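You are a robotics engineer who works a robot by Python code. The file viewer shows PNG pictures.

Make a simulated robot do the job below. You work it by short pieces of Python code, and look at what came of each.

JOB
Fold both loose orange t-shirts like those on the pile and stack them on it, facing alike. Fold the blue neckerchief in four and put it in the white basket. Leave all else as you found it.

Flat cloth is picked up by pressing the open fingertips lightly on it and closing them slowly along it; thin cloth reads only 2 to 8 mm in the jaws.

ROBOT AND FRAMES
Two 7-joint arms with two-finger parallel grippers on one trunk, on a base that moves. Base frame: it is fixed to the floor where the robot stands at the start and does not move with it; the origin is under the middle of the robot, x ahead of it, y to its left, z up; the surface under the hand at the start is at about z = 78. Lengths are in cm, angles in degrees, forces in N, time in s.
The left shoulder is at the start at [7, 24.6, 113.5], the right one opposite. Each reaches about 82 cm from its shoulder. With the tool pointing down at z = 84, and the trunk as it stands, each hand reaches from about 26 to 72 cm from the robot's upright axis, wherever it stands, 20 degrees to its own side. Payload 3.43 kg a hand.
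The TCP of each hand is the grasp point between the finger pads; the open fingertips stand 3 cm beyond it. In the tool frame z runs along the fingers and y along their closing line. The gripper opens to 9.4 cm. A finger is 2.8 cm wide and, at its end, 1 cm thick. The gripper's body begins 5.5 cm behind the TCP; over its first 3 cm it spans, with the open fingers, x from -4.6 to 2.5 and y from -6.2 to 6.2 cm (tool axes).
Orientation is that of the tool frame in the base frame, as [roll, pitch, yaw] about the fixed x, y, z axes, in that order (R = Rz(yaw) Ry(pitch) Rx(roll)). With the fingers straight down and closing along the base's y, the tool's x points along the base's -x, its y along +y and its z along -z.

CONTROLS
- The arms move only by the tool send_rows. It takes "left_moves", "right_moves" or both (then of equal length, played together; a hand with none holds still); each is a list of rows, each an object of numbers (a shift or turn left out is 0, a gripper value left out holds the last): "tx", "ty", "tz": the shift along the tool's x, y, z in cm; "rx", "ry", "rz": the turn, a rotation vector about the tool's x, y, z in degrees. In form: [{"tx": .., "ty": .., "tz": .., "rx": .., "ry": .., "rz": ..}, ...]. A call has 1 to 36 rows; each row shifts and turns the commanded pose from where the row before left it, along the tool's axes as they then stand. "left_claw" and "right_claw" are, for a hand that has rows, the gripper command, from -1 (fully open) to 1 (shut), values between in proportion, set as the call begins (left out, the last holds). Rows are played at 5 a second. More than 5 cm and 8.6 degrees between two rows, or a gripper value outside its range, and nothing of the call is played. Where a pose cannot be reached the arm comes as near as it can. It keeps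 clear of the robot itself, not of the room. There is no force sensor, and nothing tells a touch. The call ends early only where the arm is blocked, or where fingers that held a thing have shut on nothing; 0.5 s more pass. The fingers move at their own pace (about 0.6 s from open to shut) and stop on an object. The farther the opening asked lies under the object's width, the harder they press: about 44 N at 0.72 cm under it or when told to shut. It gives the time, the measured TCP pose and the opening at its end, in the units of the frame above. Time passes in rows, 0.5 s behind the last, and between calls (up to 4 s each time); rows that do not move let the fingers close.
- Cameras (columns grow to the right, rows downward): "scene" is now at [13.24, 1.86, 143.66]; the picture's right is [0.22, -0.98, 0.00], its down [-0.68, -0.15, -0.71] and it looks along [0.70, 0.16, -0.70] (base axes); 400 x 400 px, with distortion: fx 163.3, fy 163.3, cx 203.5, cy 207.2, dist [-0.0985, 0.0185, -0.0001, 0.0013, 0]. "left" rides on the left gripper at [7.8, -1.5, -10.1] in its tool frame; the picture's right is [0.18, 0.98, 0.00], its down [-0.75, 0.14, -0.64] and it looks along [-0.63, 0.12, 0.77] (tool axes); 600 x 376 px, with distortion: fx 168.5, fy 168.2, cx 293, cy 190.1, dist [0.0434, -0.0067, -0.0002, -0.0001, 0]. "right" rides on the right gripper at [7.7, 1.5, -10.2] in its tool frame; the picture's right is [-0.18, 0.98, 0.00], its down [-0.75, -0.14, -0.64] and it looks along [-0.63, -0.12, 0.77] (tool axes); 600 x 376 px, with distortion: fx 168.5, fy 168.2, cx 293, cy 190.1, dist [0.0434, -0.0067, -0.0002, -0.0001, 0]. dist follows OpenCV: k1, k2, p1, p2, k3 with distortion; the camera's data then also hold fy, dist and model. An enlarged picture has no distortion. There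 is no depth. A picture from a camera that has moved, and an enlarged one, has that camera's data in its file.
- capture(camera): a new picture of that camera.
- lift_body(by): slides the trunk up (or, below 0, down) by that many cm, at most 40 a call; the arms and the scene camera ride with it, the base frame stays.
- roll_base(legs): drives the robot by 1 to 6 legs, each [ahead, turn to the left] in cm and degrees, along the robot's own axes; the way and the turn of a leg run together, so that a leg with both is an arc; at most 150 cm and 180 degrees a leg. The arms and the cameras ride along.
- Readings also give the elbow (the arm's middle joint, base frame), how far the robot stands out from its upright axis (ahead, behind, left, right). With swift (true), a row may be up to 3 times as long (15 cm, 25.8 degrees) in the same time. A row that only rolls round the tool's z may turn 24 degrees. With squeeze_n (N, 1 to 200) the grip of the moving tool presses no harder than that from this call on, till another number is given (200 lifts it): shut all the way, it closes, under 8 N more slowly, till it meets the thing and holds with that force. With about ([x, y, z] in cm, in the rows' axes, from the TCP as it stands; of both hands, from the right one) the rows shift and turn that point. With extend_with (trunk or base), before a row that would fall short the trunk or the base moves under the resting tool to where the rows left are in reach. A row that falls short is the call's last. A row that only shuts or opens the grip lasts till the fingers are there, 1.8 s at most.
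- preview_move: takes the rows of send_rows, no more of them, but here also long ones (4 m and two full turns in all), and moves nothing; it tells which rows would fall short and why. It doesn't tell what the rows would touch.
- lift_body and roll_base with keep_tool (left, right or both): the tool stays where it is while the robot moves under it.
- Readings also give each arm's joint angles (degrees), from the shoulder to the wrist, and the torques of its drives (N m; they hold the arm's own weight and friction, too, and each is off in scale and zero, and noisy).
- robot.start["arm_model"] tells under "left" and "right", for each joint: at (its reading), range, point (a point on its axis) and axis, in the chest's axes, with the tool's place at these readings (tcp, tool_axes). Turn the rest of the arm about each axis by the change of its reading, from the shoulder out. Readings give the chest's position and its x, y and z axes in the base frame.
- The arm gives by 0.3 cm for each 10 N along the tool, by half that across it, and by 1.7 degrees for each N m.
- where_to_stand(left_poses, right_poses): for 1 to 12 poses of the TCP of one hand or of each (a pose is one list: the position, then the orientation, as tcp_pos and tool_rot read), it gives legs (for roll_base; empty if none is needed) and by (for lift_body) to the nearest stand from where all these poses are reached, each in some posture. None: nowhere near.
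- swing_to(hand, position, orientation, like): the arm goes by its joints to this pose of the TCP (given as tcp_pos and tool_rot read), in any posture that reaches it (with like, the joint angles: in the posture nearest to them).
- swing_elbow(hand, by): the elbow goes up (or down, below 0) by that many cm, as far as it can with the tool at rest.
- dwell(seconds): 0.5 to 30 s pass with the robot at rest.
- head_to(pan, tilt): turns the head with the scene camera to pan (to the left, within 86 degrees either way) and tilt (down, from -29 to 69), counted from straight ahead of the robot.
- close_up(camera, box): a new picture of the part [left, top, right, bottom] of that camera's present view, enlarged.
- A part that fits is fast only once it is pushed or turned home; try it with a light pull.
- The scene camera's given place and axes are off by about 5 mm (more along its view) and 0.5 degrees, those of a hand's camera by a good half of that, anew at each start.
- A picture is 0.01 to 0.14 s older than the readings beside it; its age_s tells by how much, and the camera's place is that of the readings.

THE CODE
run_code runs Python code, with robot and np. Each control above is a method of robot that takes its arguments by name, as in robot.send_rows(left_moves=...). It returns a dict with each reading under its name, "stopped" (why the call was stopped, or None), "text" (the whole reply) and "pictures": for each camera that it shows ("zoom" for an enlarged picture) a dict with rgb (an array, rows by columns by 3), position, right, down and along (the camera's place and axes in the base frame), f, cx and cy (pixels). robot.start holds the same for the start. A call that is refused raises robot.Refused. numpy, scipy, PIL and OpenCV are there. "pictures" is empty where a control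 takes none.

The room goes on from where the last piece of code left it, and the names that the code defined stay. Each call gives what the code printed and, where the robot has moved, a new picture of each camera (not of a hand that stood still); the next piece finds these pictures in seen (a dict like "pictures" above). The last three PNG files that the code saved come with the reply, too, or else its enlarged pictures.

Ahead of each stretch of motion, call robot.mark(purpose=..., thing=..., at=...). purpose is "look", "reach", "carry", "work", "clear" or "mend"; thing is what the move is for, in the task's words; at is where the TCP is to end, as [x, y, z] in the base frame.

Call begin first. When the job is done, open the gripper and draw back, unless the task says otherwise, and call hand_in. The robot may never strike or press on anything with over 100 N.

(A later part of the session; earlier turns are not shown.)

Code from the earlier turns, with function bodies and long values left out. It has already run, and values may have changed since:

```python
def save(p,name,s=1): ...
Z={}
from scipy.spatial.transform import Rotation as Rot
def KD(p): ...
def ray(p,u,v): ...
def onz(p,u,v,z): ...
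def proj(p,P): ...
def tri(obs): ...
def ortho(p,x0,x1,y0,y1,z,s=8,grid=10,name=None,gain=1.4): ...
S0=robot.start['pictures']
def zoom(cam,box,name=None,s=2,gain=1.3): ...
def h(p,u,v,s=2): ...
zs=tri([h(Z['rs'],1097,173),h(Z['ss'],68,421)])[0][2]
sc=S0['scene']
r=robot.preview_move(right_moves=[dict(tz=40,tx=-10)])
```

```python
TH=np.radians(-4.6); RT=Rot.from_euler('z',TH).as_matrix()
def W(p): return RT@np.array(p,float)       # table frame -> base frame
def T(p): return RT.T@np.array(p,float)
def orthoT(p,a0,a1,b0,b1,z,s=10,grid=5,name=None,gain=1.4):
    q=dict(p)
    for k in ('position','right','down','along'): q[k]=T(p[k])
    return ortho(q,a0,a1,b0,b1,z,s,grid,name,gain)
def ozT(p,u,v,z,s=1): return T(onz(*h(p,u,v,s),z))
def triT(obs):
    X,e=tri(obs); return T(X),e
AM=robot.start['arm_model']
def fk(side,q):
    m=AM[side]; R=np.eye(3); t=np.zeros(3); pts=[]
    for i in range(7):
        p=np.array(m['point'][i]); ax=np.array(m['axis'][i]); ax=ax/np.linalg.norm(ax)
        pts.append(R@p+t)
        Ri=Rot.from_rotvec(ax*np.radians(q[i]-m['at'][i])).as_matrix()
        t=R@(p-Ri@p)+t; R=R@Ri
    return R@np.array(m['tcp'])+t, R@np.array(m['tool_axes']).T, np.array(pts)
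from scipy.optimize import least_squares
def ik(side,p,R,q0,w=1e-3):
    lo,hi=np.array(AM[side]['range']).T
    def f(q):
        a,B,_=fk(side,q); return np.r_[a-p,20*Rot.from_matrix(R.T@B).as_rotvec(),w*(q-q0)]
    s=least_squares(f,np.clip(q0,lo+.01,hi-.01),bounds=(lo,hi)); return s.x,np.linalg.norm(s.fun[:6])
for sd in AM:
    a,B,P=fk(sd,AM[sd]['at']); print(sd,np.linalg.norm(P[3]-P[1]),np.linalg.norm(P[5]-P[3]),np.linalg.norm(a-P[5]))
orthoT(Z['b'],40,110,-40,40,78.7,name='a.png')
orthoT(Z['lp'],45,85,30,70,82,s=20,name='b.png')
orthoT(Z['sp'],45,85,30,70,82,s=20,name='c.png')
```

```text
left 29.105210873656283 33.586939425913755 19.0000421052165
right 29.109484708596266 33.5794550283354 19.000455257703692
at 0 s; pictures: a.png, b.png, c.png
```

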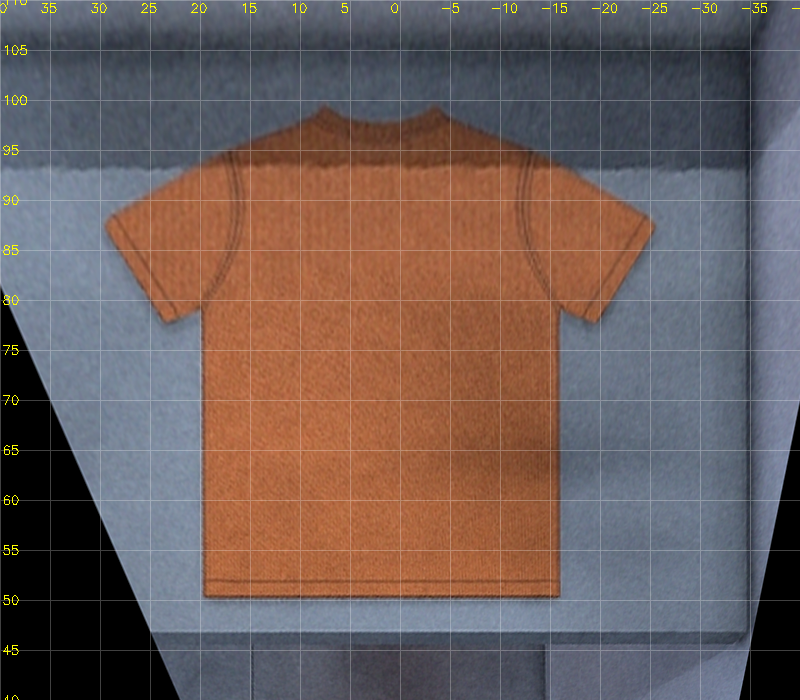

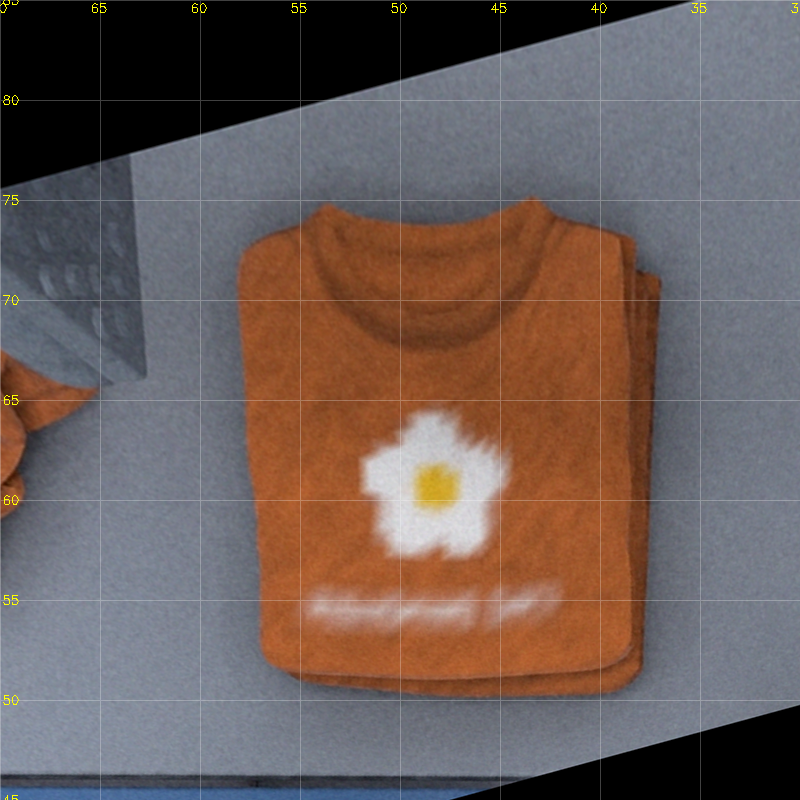

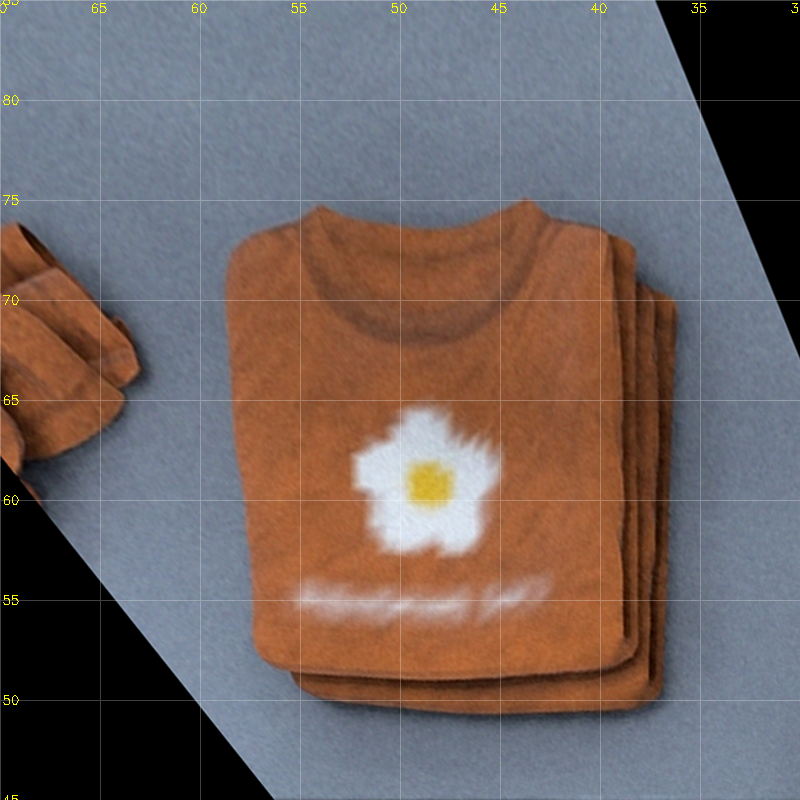

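```python
R0=np.diag([-1.,1,-1])
def ori(yaw=0,pitch=0,roll=0,spin=0):   # table frame; pitch>0 fingers point ahead, roll>0 fingers point left; spin about the tool axis
    return Rot.from_euler('z',yaw,degrees=True).as_matrix()@Rot.from_euler('y',-pitch,degrees=True).as_matrix()@Rot.from_euler('x',roll,degrees=True).as_matrix()@R0@Rot.from_euler('z',spin,degrees=True).as_matrix()
def tip(p,R): return (np.array(p,float)-3*R[:,2],R)     # pose from the fingertip's place
def meas(r,sd): return (T(r[sd+'_tcp_pos']),RT.T@Rot.from_euler('xyz',r[sd+'_tool_rot'],degrees=True).as_matrix())
def row(A,B):
    t=A[1].T@(B[0]-A[0]); w=np.degrees(Rot.from_matrix(A[1].T@B[1]).as_rotvec())
    return dict(zip(('tx','ty','tz','rx','ry','rz'),map(float,np.r_[t,w])))
def rows(A,L):
    o=[]
    for B in L: o.append(row(A,B)); A=B
    return o
last=robot.start
CMD={s:meas(last,s) for s in('left','right')}
def stand(r):
    x,y,hd=r['robot x, y, heading']; return T([x,y,0])[:2],hd-np.degrees(TH)
def prev(L=None,R=None,at=None,dz=0):
    kw={}
    for sd,P in(('left',L),('right',R)):
        if P is None: continue
        if at is not None:
            p0,h0=stand(last); M=Rot.from_euler('z',h0-at[2],degrees=True).as_matrix()
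            P=[(M@(p-np.r_[at[:2],dz])+np.r_[p0,0],M@Q) for p,Q in P]
        kw[sd+'_moves']=rows(CMD[sd],P)
    return robot.preview_move(**kw)['text']
ZT=78.4
for at in([24,8,0],[24,11,0]):
  for dz in (0,-8):
    F=ori(pitch=28);V=ori()
    print(at,dz,'fold1',prev([tip([65,30,100],F),tip([85,26,ZT],F),tip([85,11,ZT+9],F),tip([85,-3,ZT+1],F)],[tip([55,0,100],V),tip([53,18,ZT],V),tip([53,11,ZT+6],V),tip([53,4,ZT+1],V)],at,dz))
    print(at,dz,'fold2',prev([tip([60,25,100],V),tip([53,-14,ZT],V),tip([53,-7,ZT+6],V),tip([53,0,ZT+1],V)],[tip([70,-20,100],F),tip([85,-22,ZT],F),tip([85,-7,ZT+9],F),tip([85,7,ZT+1],F)],at,dz))
zoom('scene',[85,75,165,130],'a.png'); zoom('left',[170,120,290,220],'b.png');
```

```text
[24, 8, 0] 0 fold1 left hand would fall short: row 1, 2, 3, 4 (row 1: joint 3, 7 at its end (1 is at the shoulder); short by 7.9 cm and 6.0 degrees; another posture of the arm reaches the last pose; with extend_with the robot looks for a place from which the rows are in reach)
[24, 8, 0] 0 fold2 left hand would fall short: row 1, 2, 3, 4 (row 1: joint 6, 7 at its end (1 is at the shoulder); short by 12.0 cm and 0.0 degrees; another posture of the arm reaches the last pose; with extend_with the robot looks for a place from which the rows are in reach)
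[24, 8, 0] -8 fold1 left hand would fall short: row 1, 2, 4 (row 1: joint 3, 7 at its end (1 is at the shoulder); short by 2.3 cm and 2.0 degrees; another posture of the arm reaches the last pose; with extend_with the robot looks for a place from which the rows are in reach)
[24, 8, 0] -8 fold2 left hand would fall short: row 1, 2, 3, 4 (row 1: joint 6, 7 at its end (1 is at the shoulder); short by 8.8 cm and 0.0 degrees; another posture of the arm reaches the last pose; with extend_with the robot looks for a place from which the rows are in reach)
[24, 11, 0] 0 fold1 left hand would fall short: row 1, 2, 3, 4 (row 1: joint 3, 7 at its end (1 is at the shoulder); short by 5.6 cm and 4.0 degrees; another posture of the arm reaches the last pose; with extend_with the robot looks for a place from which the rows are in reach)
[24, 11, 0] 0 fold2 left hand would fall short: row 1, 2, 3, 4 (row 1: joint 6, 7 at its end (1 is at the shoulder); short by 14.7 cm and 0.0 degrees; another posture of the arm reaches the last pose; with extend_with the robot looks for a place from which the rows are in reach)
[24, 11, 0] -8 fold1 left hand would fall short: row 1, 2, 4 (row 1: joint 6, 7 at its end (1 is at the shoulder); short by 3.7 cm and 3.0 degrees; another posture of the arm reaches the last pose; with extend_with the robot looks for a place from which the rows are in reach)
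[24, 11, 0] -8 fold2 left hand would fall short: row 1, 2, 3, 4 (row 1: joint 6, 7 at its end (1 is at the shoulder); short by 11.1 cm and 0.0 degrees; another posture of the arm reaches the last pose; with extend_with the robot looks for a place from which the rows are in reach)
at 0 s; pictures: scene, a.png, b.png
```

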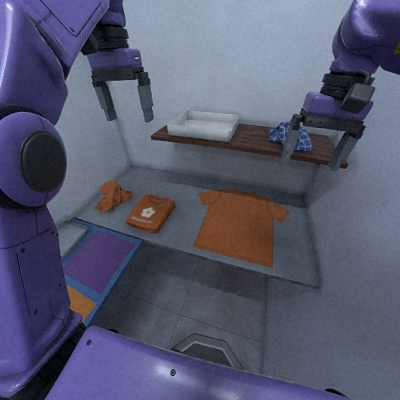

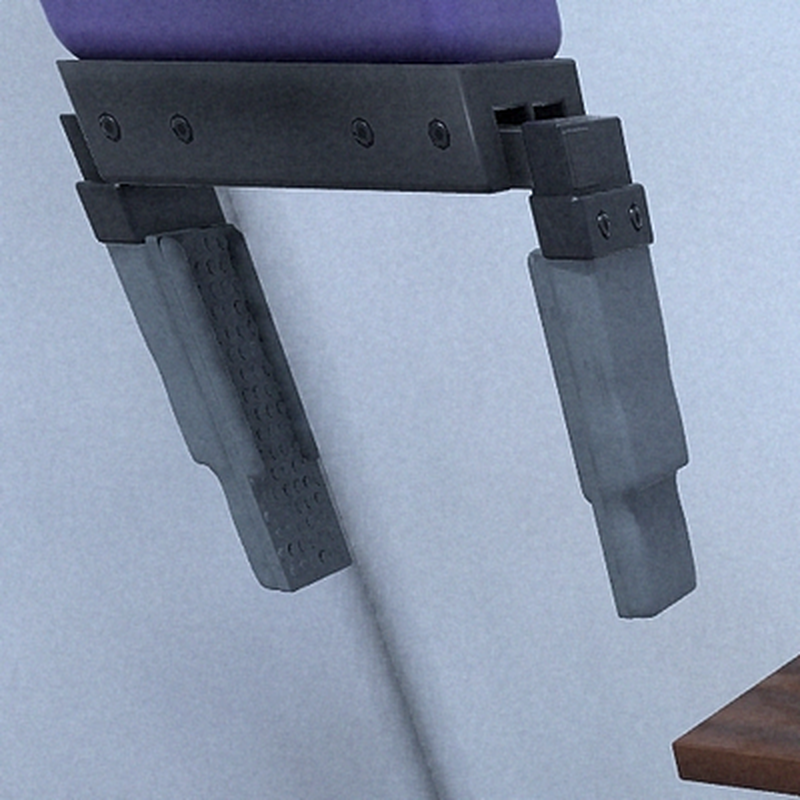

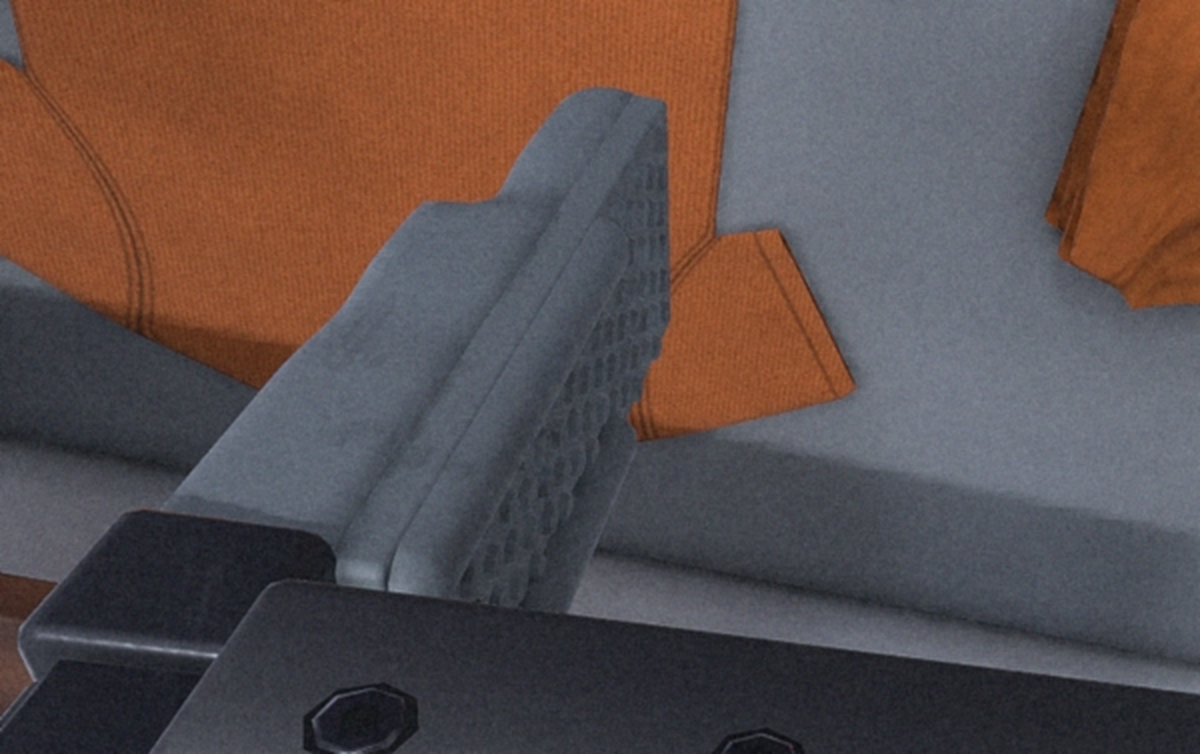

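```python
def tochest(P,at,zc=113.46):
    M=Rot.from_euler('z',-at[2],degrees=True).as_matrix()
    return M@(P[0]-np.r_[at[:2],zc]),M@P[1]
def fromchest(X,at,zc=113.46):
    M=Rot.from_euler('z',at[2],degrees=True).as_matrix(); return X@M.T+np.r_[at[:2],zc]
def ike(sd,p,R,q0,ez=None,ey=None):
    lo,hi=np.array(AM[sd]['range']).T
    def f(q):
        a,B,P=fk(sd,q); e=[]
        if ez is not None: e.append(.05*(P[3][2]-ez))
        if ey is not None: e.append(.05*(P[3][1]-ey))
        return np.r_[a-p,20*Rot.from_matrix(R.T@B).as_rotvec(),e,1e-4*(q-q0)]
    s=least_squares(f,np.clip(q0,lo+.01,hi-.01),bounds=(lo,hi),max_nfev=60); return s.x,np.linalg.norm(s.fun[:6])
rng=np.random.default_rng(0)
def postures(sd,P,at,zc=113.46,n=40):
    p,R=tochest(P,at,zc); lo,hi=np.array(AM[sd]['range']).T; out=[]
    for i in range(n):
        q,e=ik(sd,p,R,rng.uniform(lo,hi),1e-4)
        if e<.1: out.append((q,fromchest(fk(sd,q)[2][3],at,zc),np.min(np.minimum(q-lo,hi-q))))
    out.sort(key=lambda o:(np.sign(o[0][5]),o[1][2])); return out
import time;t0=time.time()
at=[24,10,0]
for sd,P in(('left',tip([85,26,ZT],F)),('right',tip([53,18,ZT],V)),('right',tip([85,-22,ZT],F)),('left',tip([53,-14,ZT],V))):
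    print(sd,P[0])
    for q,e,m in postures(sd,P,at,n=30): print('  ',np.round(q),np.round(e),round(m))
print(time.time()-t0)
```

```text
left [83.59 26.   81.05]
   [  36.   28.  135.   93. -125.  -96.   70.] [48. 46. 93.] 12
   [  53.   37.  113.   93. -116.  -86.   79.] [51. 50. 99.] 34
   [  76.   40.   83.   93. -109.  -72.   86.] [ 54.  51. 107.] 51
   [ 105.   27.   43.   93. -100.  -46.   94.] [ 57.  46. 118.] 50
   [110.  21.  35.  93. -98. -39.  96.] [ 58.  44. 121.] 44
   [113.  18.  31.  93. -97. -35.  97.] [ 58.  42. 122.] 41
   [122. -16.   1.  93.  33.  -1. -17.] [ 56.  27. 126.] 7
   [122. -15.   1.  93.   2.  -1.  14.] [ 56.  27. 126.] 8
   [122. -15.   1.  93. -21.  -1.  36.] [ 56.  27. 126.] 8
   [122. -15.   1.  93. -31.  -1.  46.] [ 56.  27. 126.] 8
   [122. -14.   2.  93. -68.  -2.  83.] [ 56.  28. 126.] 9
   [  46.   35.  121.   93.    8.   90. -157.] [50. 49. 97.] 15
   [  57.   39.  107.   93.   17.   83. -148.] [ 52.  50. 101.] 24
   [  67.   40.   94.   93.   25.   77. -140.] [ 53.  51. 104.] 32
   [  79.   40.   79.   93.   34.   70. -132.] [ 55.  51. 108.] 40
   [  87.   38.   69.   93.   39.   64. -126.] [ 55.  50. 111.] 46
   [ 104.   28.   45.   93.   54.   48. -112.] [ 57.  46. 118.] 51
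   [ 107.   26.   41.   93.   57.   45. -109.] [ 57.  46. 119.] 49
   [ 122.  -15.    1.   93.  147.    1. -133.] [ 56.  27. 126.] 8
right [53.  18.  81.4]
   [  56.    7.   93.  108.  -81. -122.  140.] [ 55. -15.  97.] 30
   [  69.    7.   83.  108.  -79. -106.  137.] [ 58. -15. 103.] 30
   [117. -14.  53. 108. -58. -50. 118.] [ 56.  -5. 124.] 9
   [124. -19.  50. 108. -51. -42. 111.] [ 54.  -3. 127.] 4
   [128. -23.  48. 108. -43. -37. 105.] [ 52.  -1. 128.] 0
   [128. -23.  48. 108. -43. -37. 105.] [ 52.  -1. 128.] 0
   [128. -23.  48. 108. -43. -37. 105.] [ 52.  -1. 128.] 0
   [128. -23.  48. 108. -43. -37. 105.] [ 52.  -1. 128.] 0
   [ 89.   2.  69. 108.  58.  84. -96.] [ 60. -13. 112.] 25
   [ 92.   1.  67. 108.  61.  81. -94.] [ 60. -12. 113.] 24
   [118. -15.  52. 108.  98.  48. -88.] [ 56.  -5. 125.] 8
   [120. -16.  51. 108. 101.  46. -89.] [ 55.  -4. 125.] 7
   [122. -18.  50. 108. 105.  44. -90.] [ 55.  -4. 126.] 5
   [128. -23.  48. 108. 118.  37. -94.] [ 52.  -1. 128.] 0
right [ 83.59 -22.    81.05]
   [  35.   51.  137.   94. -113.  -79.   54.] [ 44. -36.  99.] 10
   [  98.   55.   53.   94. -101.  -46.   66.] [ 50. -37. 114.] 50
   [ 102.   53.   49.   94. -100.  -44.   67.] [ 50. -37. 115.] 50
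   [119.  -6. -16.  94. 104. -19. -89.] [ 58. -13. 125.] 17
   [122.  14.  -1.  94. -84.  -1.  70.] [ 56. -22. 126.] 37
   [122.  13.  -1.  94. -34.  -0.  21.] [ 56. -21. 126.] 36
   [122.  13.  -1.  94.  -3.  -0. -11.] [ 56. -21. 126.] 36
   [122.  13.  -1.  94.  35.  -0. -48.] [ 56. -21. 126.] 36
   [  30.  -23. -146.   94.  -50.   99.  116.] [47. -5. 91.] 0
   [  53.   58.  113.   94.   34.   69. -159.] [ 46. -38. 104.] 13
   [  86.   59.   70.   94.   49.   54. -145.] [ 48. -38. 111.] 27
   [  93.   57.   61.   94.   52.   50. -141.] [ 49. -38. 113.] 31
   [  95.   56.   58.   94.   53.   49. -140.] [ 49. -37. 113.] 32
   [ 100.   54.   51.   94.   56.   45. -137.] [ 50. -37. 115.] 35
   [ 112.   46.   33.   94.   65.   34. -129.] [ 52. -34. 119.] 43
   [111. -23. -34.  94. -81.  38.  85.] [ 57.  -5. 121.] 0
   [ 121.   26.   10.   94.   81.   13. -113.] [ 55. -27. 125.] 49
left [ 53.  -14.   81.4]
18.995714902877808
at 0 s; pictures: none, as the robot has not moved
```

```python
from scipy.spatial.transform import Slerp
def rodr(ax,a):
    K=np.array([[0,-ax[2],ax[1]],[ax[2],0,-ax[0]],[-ax[1],ax[0],0]]); return np.eye(3)+np.sin(a)*K+(1-np.cos(a))*K@K
MD={s:(np.array(AM[s]['point']),np.array([np.array(a)/np.linalg.norm(a) for a in AM[s]['axis']]),np.array(AM[s]['at']),np.array(AM[s]['tcp']),Rot.from_matrix(np.array(AM[s]['tool_axes']).T).as_matrix(),np.array(AM[s]['range'])) for s in AM}
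def fkj(sd,q):
    P,A,q0,tc,Rt,_=MD[sd]; R=np.eye(3);t=np.zeros(3);pts=[];axs=[]
    for i in range(7):
        pts.append(R@P[i]+t);axs.append(R@A[i]);Ri=rodr(A[i],np.radians(q[i]-q0[i]));t=R@(P[i]-Ri@P[i])+t;R=R@Ri
    p=R@tc+t;pts=np.array(pts);axs=np.array(axs)
    return p,R@Rt,pts,np.vstack([np.cross(axs,p-pts).T,20*axs.T])
def dls(sd,p,R,q,it=25):
    lo,hi=MD[sd][5].T;q=np.array(q,float)
    for i in range(it):
        a,B,P,J=fkj(sd,q);e=np.r_[p-a,20*Rot.from_matrix(R@B.T).as_rotvec()]
        if np.linalg.norm(e)<.02:break
        w=np.ones(7)
        for k in range(2):
            Jw=J*w;dq=np.degrees(w*(Jw.T@np.linalg.solve(Jw@Jw.T+.3*np.eye(6),e)))
            w[((q+dq>hi-3)&(dq>0))|((q+dq<lo+3)&(dq<0))]=0
        q=np.clip(q+dq*min(1,10/max(abs(dq).max(),1e-9)),lo+1,hi-1)
    return q,np.linalg.norm(e),P
def dense(A,L,step=4,ang=7):
    o=[]
    for B in L:
        w=Rot.from_matrix(A[1].T@B[1]).as_rotvec();n=int(max(1,np.ceil(np.linalg.norm(B[0]-A[0])/step),np.ceil(np.degrees(np.linalg.norm(w))/ang)))
        o+=[(A[0]+(B[0]-A[0])*k/n,A[1]@Rot.from_rotvec(w*k/n).as_matrix()) for k in range(1,n+1)];A=B
    return o
def emu(sd,L,at=None,zc=None,q=None,show=True):
    if at is None: p0,h0=stand(last);at=[*p0,h0]
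    if zc is None: zc=last['chest position'][2]
    if q is None:q=last[sd+'_joint angles']
    a,B,_,_=fkj(sd,q);M=Rot.from_euler('z',at[2],degrees=True).as_matrix();A=(fromchest(a,at,zc),M@B)
    for B in L:
        em=0
        for P in dense(A,[B]):
            q,e,pts=dls(sd,*tochest(P,at,zc),q);em=max(em,e)
        if show:print('  ',sd[0],np.round(B[0]),np.round(q),'elb',np.round(fromchest(pts[3],at,zc)),'err',round(em,1))
        A=B
    return q
F=ori(pitch=22);Ff=ori(pitch=22,spin=180);Vf=ori(spin=180);G=ori(pitch=33);Gf=ori(pitch=33,spin=180)
for at,zc in(([25,9,-12],113.5),([25,9,-12],107)):
  print(at,zc)
  for sp in(90,-90):
    emu('left',[tip([62,28,115],ori(spin=sp)),tip([70,28,95],Ff),tip([85,26,ZT],Ff),tip([85,-3,ZT+1],Ff),tip([53,-13.5,ZT],Vf),tip([53,0,ZT+1],Vf),tip([93,9,ZT],Gf),tip([53,9,ZT+3],Vf)],at,zc);print()
  emu('right',[tip([58,0,112],V),tip([53,17.3,ZT],V),tip([53,4,ZT+1],V),tip([85,-22,ZT],F),tip([85,7,ZT+1],F),tip([93,-5,ZT],G),tip([53,-5,ZT+3],V)],at,zc)
```

```text
[25, 9, -12] 113.5
   l [ 62.  28. 118.] [166. -21. -31. 100. 157. 126.  25.] elb [ 44.  21. 140.] err 10.5
   l [69. 28. 98.] [166.   7.  -3. 114. 157.  57.  -3.] elb [ 47.  33. 141.] err 11.2
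   l [84. 26. 81.] [127.  -0.  -4. 105. 160.   1.  29.] elb [ 61.  27. 129.] err 11.2
   l [84. -3. 82.] [113. -18.  22.  70. 119.  40.  66.] elb [ 60.  16. 122.] err 0.0
   l [ 53. -14.  81.] [103. -20.  59.  86.  89.  66.  91.] elb [ 60.  14. 118.] err 0.0
   l [53.  0. 82.] [113.  -0.  54. 118.  82.  57. 105.] elb [ 63.  24. 123.] err 0.0
   l [91.  9. 81.] [107.   8.  32.  78.  67.  42.  85.] elb [ 65.  28. 119.] err 0.0
   l [53.  9. 84.] [121.  14.  48. 135.  77.  53. 107.] elb [ 63.  31. 127.] err 0.0

   l [ 62.  28. 118.] [168. -22. -46. 107. 159. 138. 165.] elb [ 43.  21. 140.] err 13.1
   l [69. 28. 98.] [113. -22. -80. 104. 159. 163. 171.] elb [ 61.  18. 124.] err 28.0
   l [84. 26. 81.] [101. -22. -69.  86. 159. 163. 171.] elb [ 62.  18. 118.] err 38.7
   l [84. -3. 82.] [ 98. -22. -57.  54. 159. 163. 171.] elb [ 62.  18. 116.] err 50.0
   l [ 53. -14.  81.] [ 83. -22. -57.  66. 159. 163. 171.] elb [ 62.  18. 108.] err 58.2
   l [53.  0. 82.] [ 81. -22. -57.  66. 159. 163. 171.] elb [ 62.  18. 108.] err 55.8
   l [91.  9. 81.] [107. -22. -49.  68. 159. 163. 171.] elb [ 62.  17. 120.] err 48.2
   l [53.  9. 84.] [ 99. -22. -46. 102. 159. 163. 171.] elb [ 62.  17. 116.] err 46.3

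   r [ 58.   0. 115.] [163.  16.  56. 110.   2. -89.  75.] elb [ 35. -24. 140.] err 0.0
   r [53. 17. 81.] [108. -20.  60. 100. -60. -62. 115.] elb [ 54. -10. 120.] err 0.0
   r [53.  4. 82.] [115.   2.  52. 122. -71. -55. 113.] elb [ 54. -21. 124.] err 0.0
   r [ 84. -22.  81.] [100.  27.  48.  78. -75. -44.  52.] elb [ 50. -33. 116.] err 0.0
   r [84.  7. 82.] [ 96. -12.  53.  60. -70. -57.  79.] elb [ 56. -14. 115.] err 0.0
   r [91. -5. 81.] [ 93.  -1.  48.  56. -83. -41.  69.] elb [ 56. -20. 113.] err 0.0
   r [53. -5. 84.] [124.  17.  43. 133. -73. -51. 102.] elb [ 49. -28. 127.] err 0.0
[25, 9, -12] 107
   l [ 62.  28. 118.] [166. -22. -39.  92. 154. 138.  13.] elb [ 44.  21. 133.] err 10.1
   l [69. 28. 98.] [166.  -2.  -5. 113. 163.  59.  -6.] elb [ 46.  29. 134.] err 12.1
   l [84. 26. 81.] [138.   1.  -4. 109. 163.   8.  21.] elb [ 58.  28. 127.] err 5.0
   l [84. -3. 82.] [124. -20.  22.  75. 131.  42.  57.] elb [ 58.  16. 120.] err 3.1
   l [ 53. -14.  81.] [118. -20.  61.  90. 105.  65.  87.] elb [ 58.  15. 118.] err 0.0
   l [53.  0. 82.] [128.   0.  57. 121. 100.  55.  97.] elb [ 60.  24. 123.] err 0.0
   l [91.  9. 81.] [118.   7.  29.  84.  80.  40.  80.] elb [ 63.  28. 118.] err 0.0
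   l [53.  9. 84.] [137.  15.  50. 138.  98.  51.  96.] elb [ 58.  33. 127.] err 0.0

   l [ 62.  28. 118.] [169. -21. -46.  97. 153. 146. 168.] elb [ 42.  22. 134.] err 11.6
   l [69. 28. 98.] [121. -21. -82. 102. 153. 163. 171.] elb [ 59.  19. 121.] err 27.7
   l [84. 26. 81.] [108. -21. -68.  86. 153. 163. 171.] elb [ 62.  18. 115.] err 37.7
   l [84. -3. 82.] [106. -21. -51.  55. 153. 163. 171.] elb [ 62.  18. 113.] err 49.4
   l [ 53. -14.  81.] [113. -21. -15.  95. 153. 163. 171.] elb [ 61.  17. 115.] err 52.4
   l [53.  0. 82.] [108. -21. -31.  95. 153. 163. 171.] elb [ 61.  17. 113.] err 50.5
   l [91.  9. 81.] [113. -21. -47.  66. 153. 163. 171.] elb [ 61.  18. 116.] err 47.2
   l [53.  9. 84.] [107. -21. -46. 100. 153. 163. 171.] elb [ 62.  18. 113.] err 45.7

   r [ 58.   0. 115.] [ 166.   15.   56.  101.   12. -102.   77.] elb [ 34. -23. 134.] err 0.0
   r [53. 17. 81.] [122. -18.  65. 104. -46. -61. 109.] elb [ 52. -10. 120.] err 0.0
   r [53.  4. 82.] [128.   4.  56. 126. -55. -55. 105.] elb [ 50. -21. 123.] err 0.0
   r [ 84. -22.  81.] [110.  29.  47.  82. -68. -49.  51.] elb [ 49. -34. 114.] err 0.0
   r [84.  7. 82.] [106. -10.  53.  65. -61. -60.  78.] elb [ 55. -15. 113.] err 0.0
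   r [91. -5. 81.] [103.   1.  47.  63. -75. -44.  68.] elb [ 55. -21. 112.] err 0.0
   r [53. -5. 84.] [135.  21.  47. 136. -56. -55.  94.] elb [ 45. -29. 125.] err 0.0
at 0 s; pictures: none, as the robot has not moved
```

```python
AT=[25.5,10,-15]
P=tip([74,27,93],Ff); p,R=tochest(P,AT)
qL,e=ike('left',p,R,np.array([87,38,69,110,39,64,54.]),ez=-3); print(qL,e,fk('left',qL)[2][3])
q0=np.array(last['left_joint angles'])
for s in np.linspace(0,1,6):
    a,B,pts=fk('left',q0+(qL-q0)*s); print(a+[0,0,113.5],B[:,2],pts[3]+[0,0,113.5])
emu('left',[tip([85,26,ZT],Ff),tip([85,-3,ZT+1],Ff),tip([53,-13.5,ZT],Vf),tip([53,0,ZT+1],Vf),tip([93,9,ZT],Gf),tip([53,9,ZT+3],Vf)],AT,113.46,qL)
def drive(p,hd,legs):
    p=np.array(p,float)
    for L,t in legs:
        n=50
        for k in range(n):
            hh=np.radians(hd+t*(k+.5)/n); p=p+L/n*np.array([np.cos(hh),np.sin(hh)])
        hd+=t
    return np.r_[p,hd]
p0,h0=stand(last)
s=least_squares(lambda x:drive(p0,h0,[[4,x[0]],[x[1],0],[6,x[2]]])-AT,[20,18,-40]); LEGS=[[4,round(s.x[0],1)],[round(s.x[1],1),0],[6,round(s.x[2],1)]];print(LEGS)
```

```text
[ 49.13  80.73 131.6  139.27  32.22 106.69  36.59] 1.3862719911452956e-05 [13.45 52.85 -3.  ]
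[ 50.12  28.02 136.32] [ 0.  0. -1.] [ 21.21  23.15 138.86]
[ 50.66  28.71 109.52] [-0.6  -0.01 -0.8 ] [ 29.2   30.23 131.46]
[42.9  24.52 93.85] [-0.76  0.12 -0.63] [ 31.91  37.13 121.84]
[38.12 21.17 88.28] [-0.62  0.09 -0.78] [ 28.97  43.69 113.29]
[39.04 22.73 89.16] [-0.21 -0.03 -0.98] [ 21.77  49.27 108.9 ]
[41.36 28.68 95.82] [ 0.36  0.1  -0.93] [ 13.45  52.85 110.5 ]
   l [84. 26. 81.] [ 41.  61. 122. 109.  21.  88.  34.] elb [ 56.  52. 102.] err 0.0
   l [84. -3. 82.] [ 60.  11. 109.  74.   4. 104.  40.] elb [ 64.  28. 100.] err 0.0
   l [ 53. -14.  81.] [ 51.  -8. 100.  87.   5. 126.  58.] elb [58. 19. 96.] err 0.0
   l [53.  0. 82.] [ 49.  17. 100. 119.   5. 131.  60.] elb [61. 32. 95.] err 0.0
   l [91.  9. 81.] [ 54.  29. 113.  82.   3.  89.  40.] elb [63. 37. 99.] err 0.0
   l [53.  9. 84.] [ 47.  35. 103. 137.   7. 132.  59.] elb [61. 41. 97.] err 0.0
[[4, np.float64(22.6)], [np.float64(18.3), 0], [6, np.float64(-42.3)]]
at 0 s; pictures: none, as the robot has not moved
```

```python
qL,e=ike('left',p,R,np.array([100,50,50,130,45,60,50.]),ez=12); print(qL,e,fk('left',qL)[2][3])
def upd(r,resync=()):
    global last
    last=r
    for s in resync: CMD[s]=meas(r,s)
    return r
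def rep(r=None):
    r=r or last
    for s in('left','right'):
        m=meas(r,s); tp=m[0]+3*m[1][:,2]
        print(s[0],'tip',tp,'d',m[0]-CMD[s][0],'ang',round(np.degrees(Rot.from_matrix(CMD[s][1].T@m[1]).magnitude()),1),'op',r[s+'_opening'],'q',np.round(r[s+'_joint angles']),'elb',np.round(T(r[s+'_elbow'])),'tq',r[s+'_joint torques'][:4])
    print('t',r['t'],'stand',stand(r),'zc',r['chest position'][2],'out',r['stands out'],'stopped',r['stopped'])
def swing(sd,P,like=None):
    e=Rot.from_matrix(RT@P[1]).as_euler('xyz',degrees=True)
    kw=dict(hand=sd,position=[float(v) for v in W(P[0])],orientation=[float(v) for v in e])
    if like is not None: kw['like']=[float(v) for v in like]
    r=robot.swing_to(**kw); upd(r,[sd]); return r
def mark(purpose,thing,P): robot.mark(purpose=purpose,thing=thing,at=[round(float(v),1) for v in W(P[0] if isinstance(P,tuple) else P)])
p0,h0=stand(last); M=Rot.from_euler('z',h0,degrees=True).as_matrix()
P0=(fromchest(p,[*p0,h0]),M@R)
mark('reach','flat orange t-shirt',P)
swing('left',P0,qL); rep()
```

```text
[162.89  63.72  13.3  139.29  59.52  72.39  58.78] 6.89644813317877e-06 [13.69 50.29 12.  ]
l tip [39.57 32.21 92.95] d [0. 0. 0.] ang 0.0 op 9.4 q [164.  64.  13. 140.  58.  73.  59.] elb [  9.  51. 125.] tq [9.85, -4.44, 4.77, -1.66]
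r tip [ 49.33 -10.3  127.3 ] d [-0.    0.03  0.  ] ang 0.0 op 9.4 q [ 157.   14.   43.   66.   21. -130.   78.] elb [ 23. -28. 139.] tq [13.23, 0.5, 2.61, -7.07]
t 3.0 stand (array([-0.36, -0.11]), np.float64(4.7)) zc 113.46 out [54.0, 27.0, 58.0, 38.0] stopped None
at 3 s; pictures: scene, left
```

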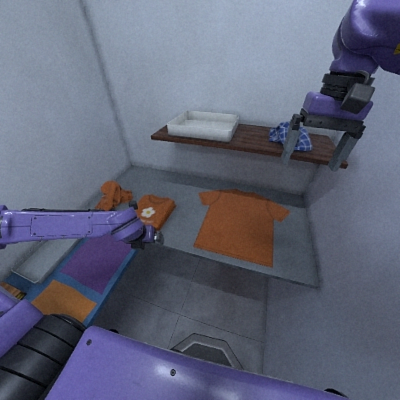

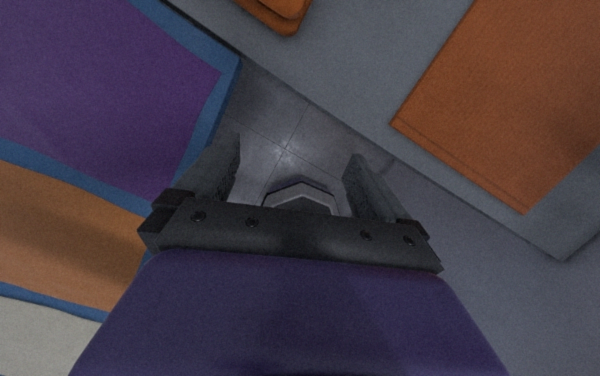

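```python
Z['l1']=zoom('left',[360,70,600,280],'a.png',gain=1.6)
mark('reach','flat orange t-shirt',P)
r=robot.roll_base(legs=[[float(a),float(b)] for a,b in LEGS]); upd(r,['left','right']); rep()
```

```text
l tip [73.75 27.4  92.98] d [0. 0. 0.] ang 0.0 op 9.4 q [164.  64.  13. 140.  59.  73.  59.] elb [ 52.  55. 125.] tq [10.15, -4.93, 5.04, -1.05]
r tip [ 68.85 -15.9  127.31] d [0. 0. 0.] ang 0.0 op 9.4 q [ 157.   14.   43.   66.   21. -130.   78.] elb [ 38. -24. 139.] tq [12.65, 0.64, 2.49, -7.14]
t 7.8 stand (array([25.85,  9.76]), np.float64(-14.799999999999997)) zc 113.46 out [54.0, 27.0, 58.0, 37.0] stopped None
at 8 s; pictures: scene, right, left, a.png
```

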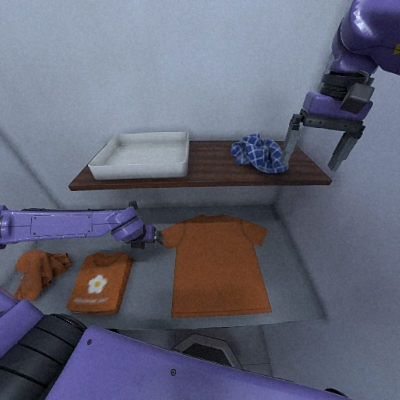

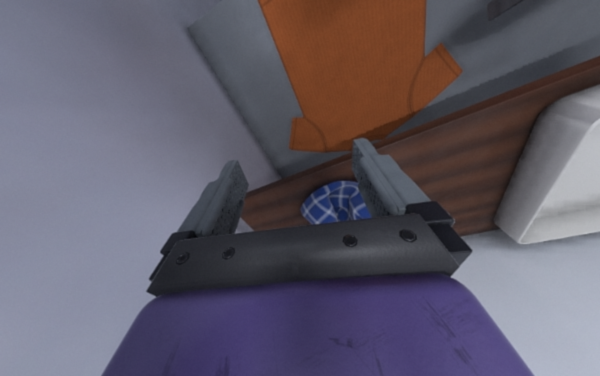

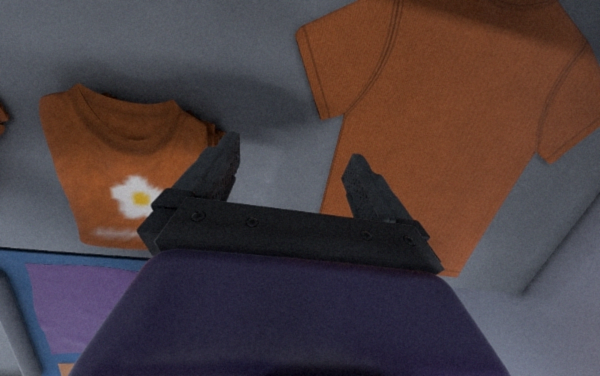

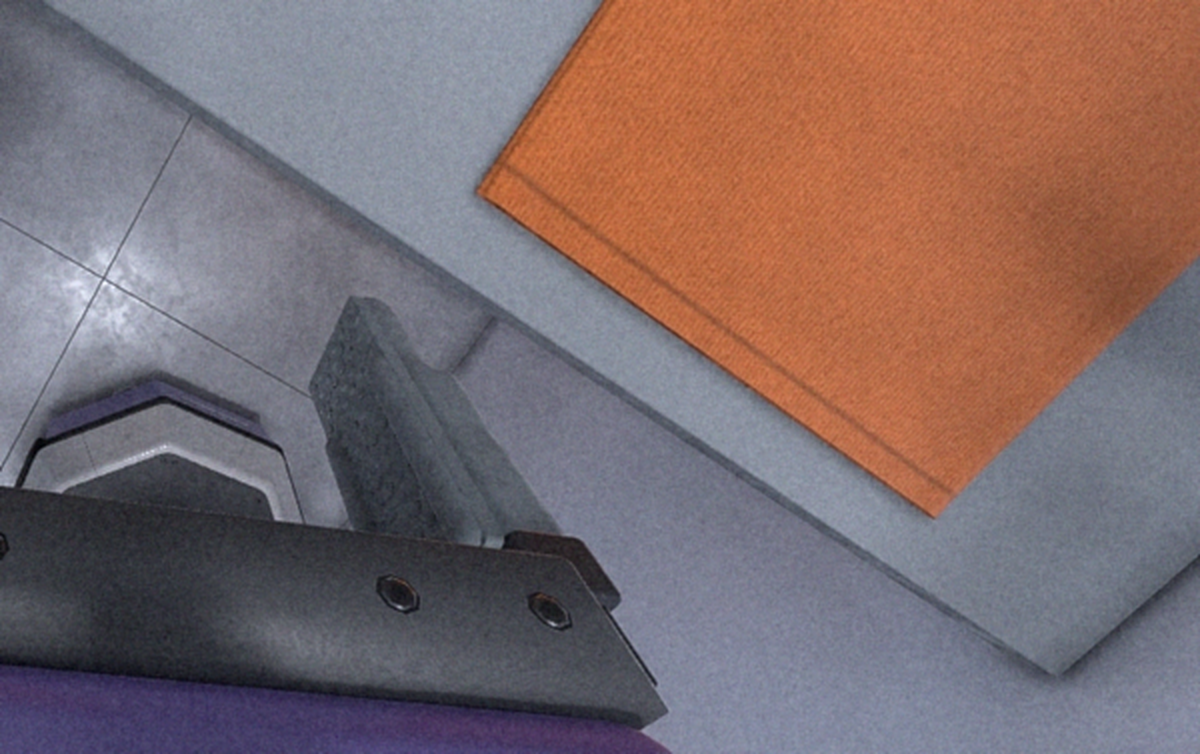

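```python
S1=dict(seen)
Z['l2']=zoom('left',[270,0,600,290],'a.png',gain=1.6)
Z['s2']=zoom('scene',[150,200,290,340],'b.png',gain=1.6)
Z['r2']=zoom('right',[230,0,490,165],'c.png',gain=1.6)
print('hemL',triT([h(Z['l1'],476,192),h(Z['rf'],1069,352),h(Z['lf'],1165,311)]))
print('hemR',triT([h(Z['l1'],934,519),h(Z['rf'],463,421),h(Z['lf'],600,129)]))
print('corner',triT([h(Z['l1'],1057,675),h(Z['rf'],144,392)]))
```

```text
hemL (array([50.67, 19.59, 79.11]), [0.61, 0.31, 0.88])
hemR (array([ 50.55, -16.8 ,  78.34]), [0.8, 0.17, 0.94])
corner (array([ 47.55, -35.95,  77.67]), [0.48, 0.48])
at 8 s; pictures: a.png, b.png, c.png
```

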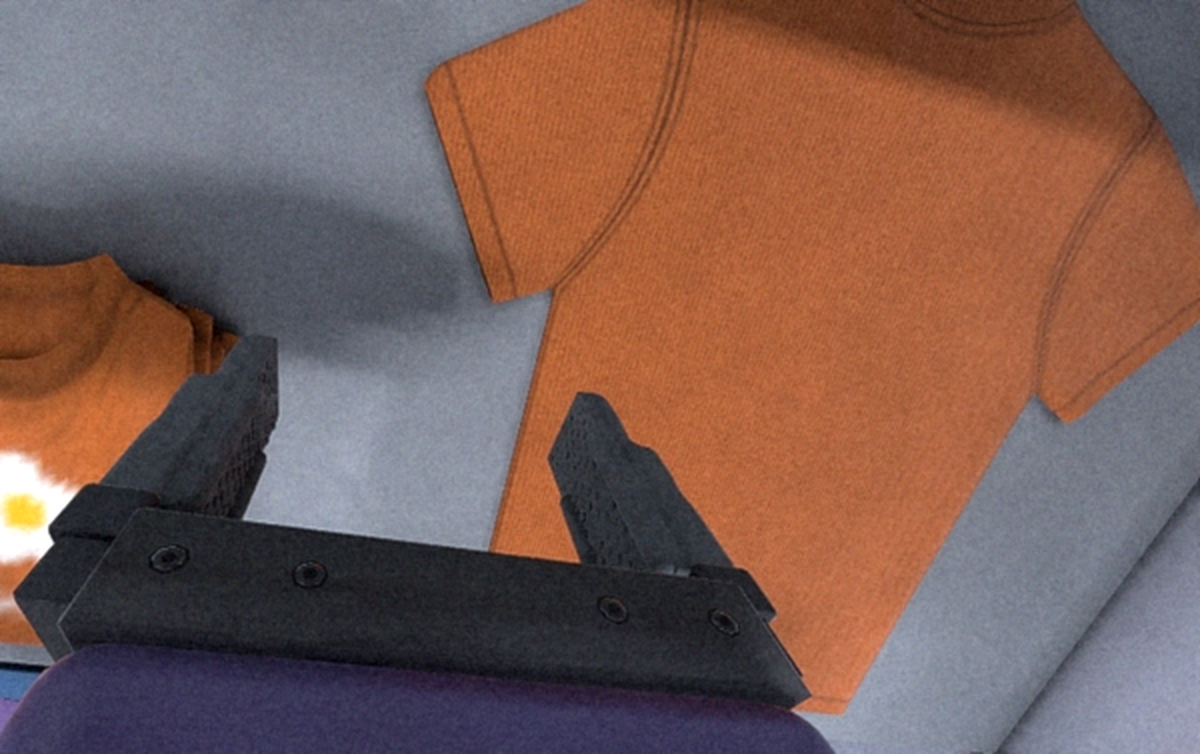

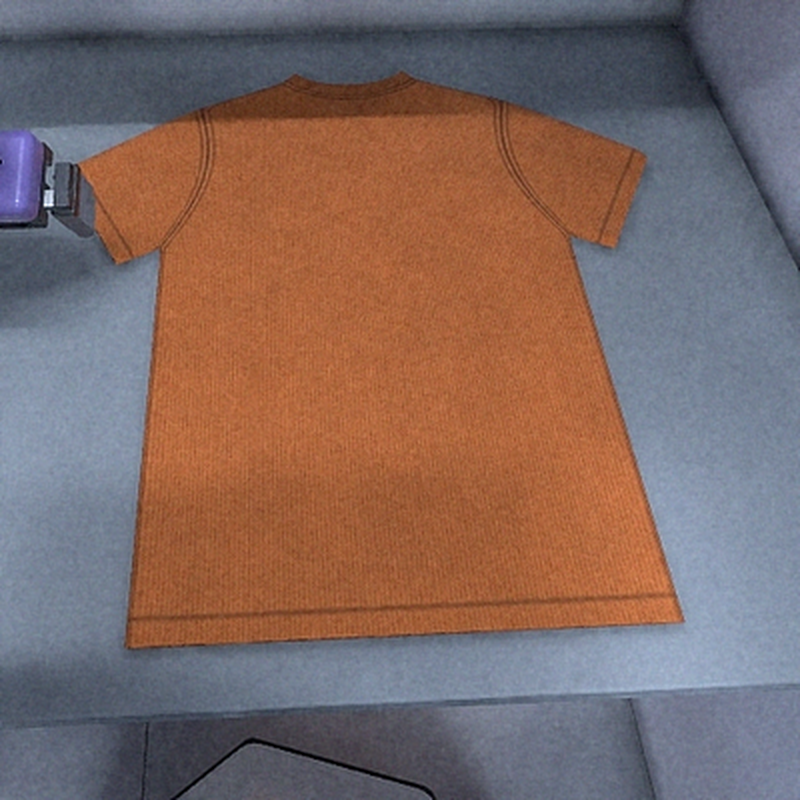

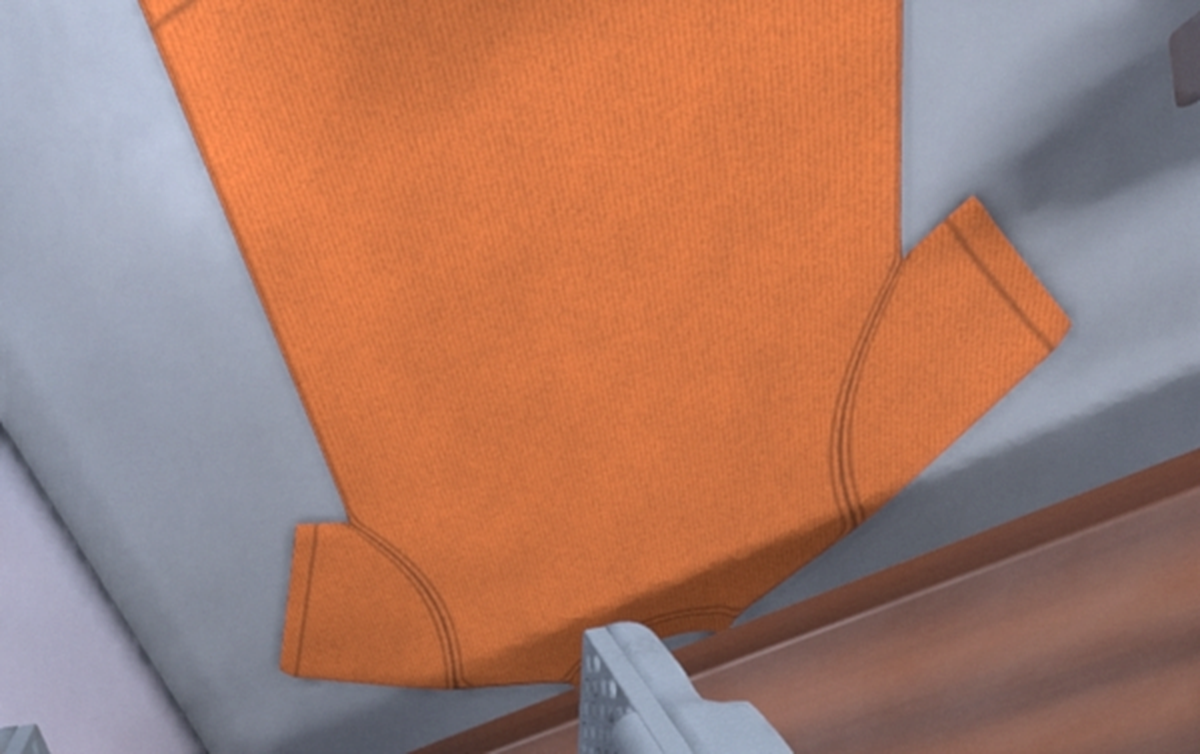

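```python
camof={'sb':'scene','s2':'scene','ss':'scene','sk':'scene','sp':'scene','rf':'right','r2':'right','rs':'right','rp':'right','lf':'left','l1':'left','l2':'left','lk':'left','lp':'left'}
stof={k:(1 if k in('s2','r2','l2') else 0) for k in camof}
OB=dict(hemL=dict(sb=(259,101),rf=(1069,352),lf=(1165,311),l1=(476,192),s2=(127,648)),
hemR=dict(sb=(543,179),rf=(463,421),lf=(600,129),l1=(934,519),s2=(684,621),l2=(845,714)),
slL=dict(l2=(493,303),s2=(115,264),r2=(974,195),lf=(1166,659)),apL=dict(l2=(553,290),s2=(161,250),r2=(902,259),lf=(1128,662)),
tipL=dict(l2=(425,82),r2=(1071,324)),slR=dict(l2=(1065,423),s2=(614,248),r2=(296,524),lf=(659,537)),
apR=dict(l2=(1034,394),s2=(570,236),r2=(347,521),lf=(708,561)),tipR=dict(s2=(646,156),r2=(280,670),lf=(613,620)),
corner=dict(sb=(727,263),rf=(144,392),l1=(1057,675)),tile=dict(sb=(209,355),rf=(886,87),l1=(103,278)),
shT=dict(rs=(1097,173),ss=(68,421)),shB=dict(rs=(1024,124),ss=(74,453)),kc=dict(lk=(830,384),sk=(106,402)),
flower=dict(lp=(561,388),rp=(499,376),sp=(373,382)),cR=dict(lp=(366,635),rp=(238,673),sp=(611,210)),cL=dict(lp=(559,674),rp=(444,650),sp=(421,175)))
names=list(OB);cams=['scene','left','right']
def corr(p,c,base=None):
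    A=np.array([p['right'],p['down'],p['along']]).T; U,_,Vt=np.linalg.svd(A);A=U@Vt
    pos=p['position']+A@c[:3]; A=A@Rot.from_rotvec(np.radians(c[3:6])).as_matrix()
    if base is not None:
        M=Rot.from_euler('z',base[2],degrees=True).as_matrix();c0=np.array([26,8,0.]);pos=M@(pos-c0)+c0+[base[0],base[1],0];A=M@A
    q=dict(p);q.update(position=pos,right=A[:,0],down=A[:,1],along=A[:,2]);return q
def res(x):
    C={c:x[6*i:6*i+6] for i,c in enumerate(cams)};b=x[18:21];X=x[21:].reshape(-1,3);o=[]
    PP={k:corr(Z[k],C[camof[k]],b if stof[k]==0 else None) for k in camof}
    for n,Xi in zip(names,X):
        for k,uv in OB[n].items():
            oo,d=ray(*h(PP[k],*uv));v=Xi-oo;o+=list(np.cross(d,v)/np.linalg.norm(v)/.0018)
    o+=list(C['scene']/[.5,.5,.8,.5,.5,.5])+list(C['left']/.3)+list(C['right']/.3)+list(b/[.5,.5,.3])
    o+=list((X[:8,2]-X[:8,2].mean())/.08)+[X[9,2]/.1]
    return np.array(o)
x0=np.r_[np.zeros(21),np.ravel([tri([h(Z[k],*uv) for k,uv in OB[n].items()])[0] for n in names])]
s=least_squares(res,x0);x=s.x;sd_=np.sqrt(np.diag(np.linalg.inv(s.jac.T@s.jac)))
print('rms',np.sqrt(np.mean(s.fun**2)));print(x[:18].reshape(3,6),x[18:21])
for n,Xi,e in zip(names,x[21:].reshape(-1,3),sd_[21:].reshape(-1,3)):print(n,T(Xi),e)
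CC={c:x[6*i:6*i+6].copy() for i,c in enumerate(cams)}
```

```text
rms 0.4121034721060482
[[ 0.17 -0.41 -1.04 -0.13  0.41  0.21]
 [-0.15  0.49  0.06 -0.38  0.04  0.15]
 [-0.06 -0.32  0.27 -0.06 -0.16 -0.47]] [-0.02 -0.11  0.18]
hemL [50.77 19.19 78.37] [0.14 0.15 0.26]
hemR [ 50.64 -17.1   78.4 ] [0.19 0.21 0.26]
slL [78.61 22.84 78.45] [0.09 0.08 0.27]
apL [80.03 19.24 78.36] [0.09 0.09 0.26]
tipL [88.57 28.92 78.41] [0.12 0.08 0.27]
slR [ 78.38 -20.96  78.42] [0.17 0.2  0.27]
apR [ 79.81 -17.43  78.35] [0.16 0.19 0.27]
tipR [ 88.26 -27.19  78.4 ] [0.21 0.23 0.27]
corner [ 47.22 -36.36  77.93] [0.26 0.31 0.33]
tile [34.15 28.1   0.  ] [0.28 0.28 0.1 ]
shT [ 77.76  48.08 116.79] [0.52 0.48 0.33]
shB [ 77.77  48.17 114.9 ] [0.52 0.48 0.35]
kc [ 86.19  -4.39 117.36] [0.39 0.3  0.31]
flower [61.67 48.69 81.39] [0.25 0.2  0.4 ]
cR [76.87 43.99 80.76] [0.3  0.19 0.43]
cL [76.47 54.76 80.76] [0.35 0.25 0.46]
at 8 s; pictures: none, as the robot has not moved
```

```python
def cap(cam): return corr(robot.capture(camera=cam)['pictures'][cam],CC[cam])
def zoom(cam,box,name=None,s=2,gain=1.4):
    p=robot.close_up(camera=cam,box=[int(round(v)) for v in box])['pictures']['zoom']
    if name: save(np.clip(p['rgb']*gain,0,255).astype(np.uint8),name,s)
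    return corr(p,CC[cam])
def claw(w): return float(np.clip(1-2*w/9.4,-1,1))
def path(A,L,n=None,step=4.0,ang=7.5,ease=True):
    # smooth curve through the way points, resampled to n rows
    from scipy.interpolate import PchipInterpolator
    K=[A]+list(L); d=[0]
    for a,b in zip(K,K[1:]): d.append(d[-1]+max(np.linalg.norm(b[0]-a[0])/step,np.degrees(Rot.from_matrix(a[1].T@b[1]).magnitude())/ang,1e-3))
    d=np.array(d)
    if n is None: return int(np.ceil(d[-1]*(1.15 if ease else 1.02)))
    u=np.arange(1,n+1)/n
    if ease and n>3: u=.85*u+.15*(1-np.cos(np.pi*u))/2
    s=np.clip(u*d[-1],0,d[-1]); P=PchipInterpolator(d,np.array([k[0] for k in K]))(s); Q=Slerp(d,Rot.from_matrix(np.array([k[1] for k in K])))(s).as_matrix()
    return list(zip(P,Q))
def play(L=None,R=None,lo=None,ro=None,check=True,**kw):
    D={s:P for s,P in(('left',L),('right',R)) if P is not None}; n=len(next(iter(D.values())))
    for i in range(0,n,36):
        a={s+'_moves':rows(CMD[s],P[i:i+36]) for s,P in D.items()}
        if check:
            t=robot.preview_move(**a)['text']
            if 'every row is in reach' not in t: raise RuntimeError(t)
        if lo is not None: a['left_claw']=claw(lo)
        if ro is not None: a['right_claw']=claw(ro)
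        r=robot.send_rows(**a,**kw); upd(r)
        for s,P in D.items(): CMD[s]=P[i:i+36][-1]
        bad=[s for s in D if np.linalg.norm(meas(r,s)[0]-CMD[s][0])>1.5]
        if r['stopped'] or bad:
            print(r['text']); upd(r,list(D)); raise RuntimeError('stopped: %s %s'%(r['stopped'],bad))
    return r
def go(L=None,R=None,lo=None,ro=None,step=4.0,ang=7.0,n=None,check=True,**kw):
    D={s:P for s,P in(('left',L),('right',R)) if P is not None}
    n=n or max(max(1,path(CMD[s],P,None,step,ang)) for s,P in D.items())
    D={s:path(CMD[s],P,n,step,ang) for s,P in D.items()}
    return play(D.get('left'),D.get('right'),lo,ro,check,**kw)
def boxd(X,lo,hi): return np.linalg.norm(np.maximum(0,np.maximum(np.array(lo)-X,X-np.array(hi))),axis=-1)
def body(sd,q,at,zc):
    a,B,pts,_=fkj(sd,q);u=np.linspace(0,1,9)[:,None]
    X=np.vstack([pts[1]+(pts[3]-pts[1])*u,pts[3]+(pts[5]-pts[3])*u,[pts[5],pts[6],a+B@[-1,3.5,-8.5],a+B@[-1,-3.5,-8.5],a+B@[7.8,0,-10.5]]])
    return fromchest(X,at,zc),np.r_[[6]*9,np.linspace(6,4.3,9),5,4.5,3.8,3.8,3]
def clear(sd,q=None,at=None,zc=None):
    if at is None: p0,h0=stand(last);at=[*p0,h0]
    X,r=body(sd,last[sd+'_joint angles'] if q is None else q,at,zc or last['chest position'][2])
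    return dict(shelf=round(float((boxd(X,[77.5,-36,114.9],[110,48.5,116.8])-r).min()),1),wall=round(float((X[:,1]+36-r).min()),1),table=round(float((X[:,2]-78-r).min()),1))
ZT=78.2
yl=31.4; nl=np.array([-np.sin(np.radians(yl)),np.cos(np.radians(yl))])
eL=np.array([78.6,22.84])+.65*np.array([9.96,6.08]); OP=3.8
gL=eL-nl*(.5+OP/2); RL=ori(yaw=yl,pitch=12,spin=180)
gR=np.array([53.3,19.2-.5-OP/2]); RR=ori()
print(gL,gR)
mark('reach','flat orange t-shirt',tip([*gL,ZT],RL))
go([tip([77,26,86],ori(yaw=20,pitch=16,spin=180))],[tip([60,-4,112],ori(yaw=-10)),tip([55,9,98],ori(yaw=-4))],lo=OP,ro=OP)
rep();print(clear('left'),clear('right'))
```

```text
[86.32 24.74] [53.3 16.8]
l tip [76.96 25.96 86.04] d [-0.05 -0.05  0.04] ang 0.2 op 3.78 q [135.  52.  28. 126.  62.  69.  82.] elb [ 59.  50. 125.] tq [14.39, -2.23, 5.42, -0.77]
r tip [55.01  8.93 97.98] d [ 0.01 -0.09 -0.02] ang 0.3 op 3.82 q [145.   2.  66. 116. -22. -66.  93.] elb [ 44. -18. 136.] tq [9.91, 6.35, 3.62, -5.8]
t 10.8 stand (array([25.85,  9.76]), np.float64(-14.799999999999997)) zc 113.44 out [50.0, 27.0, 55.0, 31.0] stopped None
{'shelf': 4.9, 'wall': 53.2, 'table': 15.0} {'shelf': 17.6, 'wall': 11.6, 'table': 27.7}
at 11 s; pictures: scene, right, left
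```

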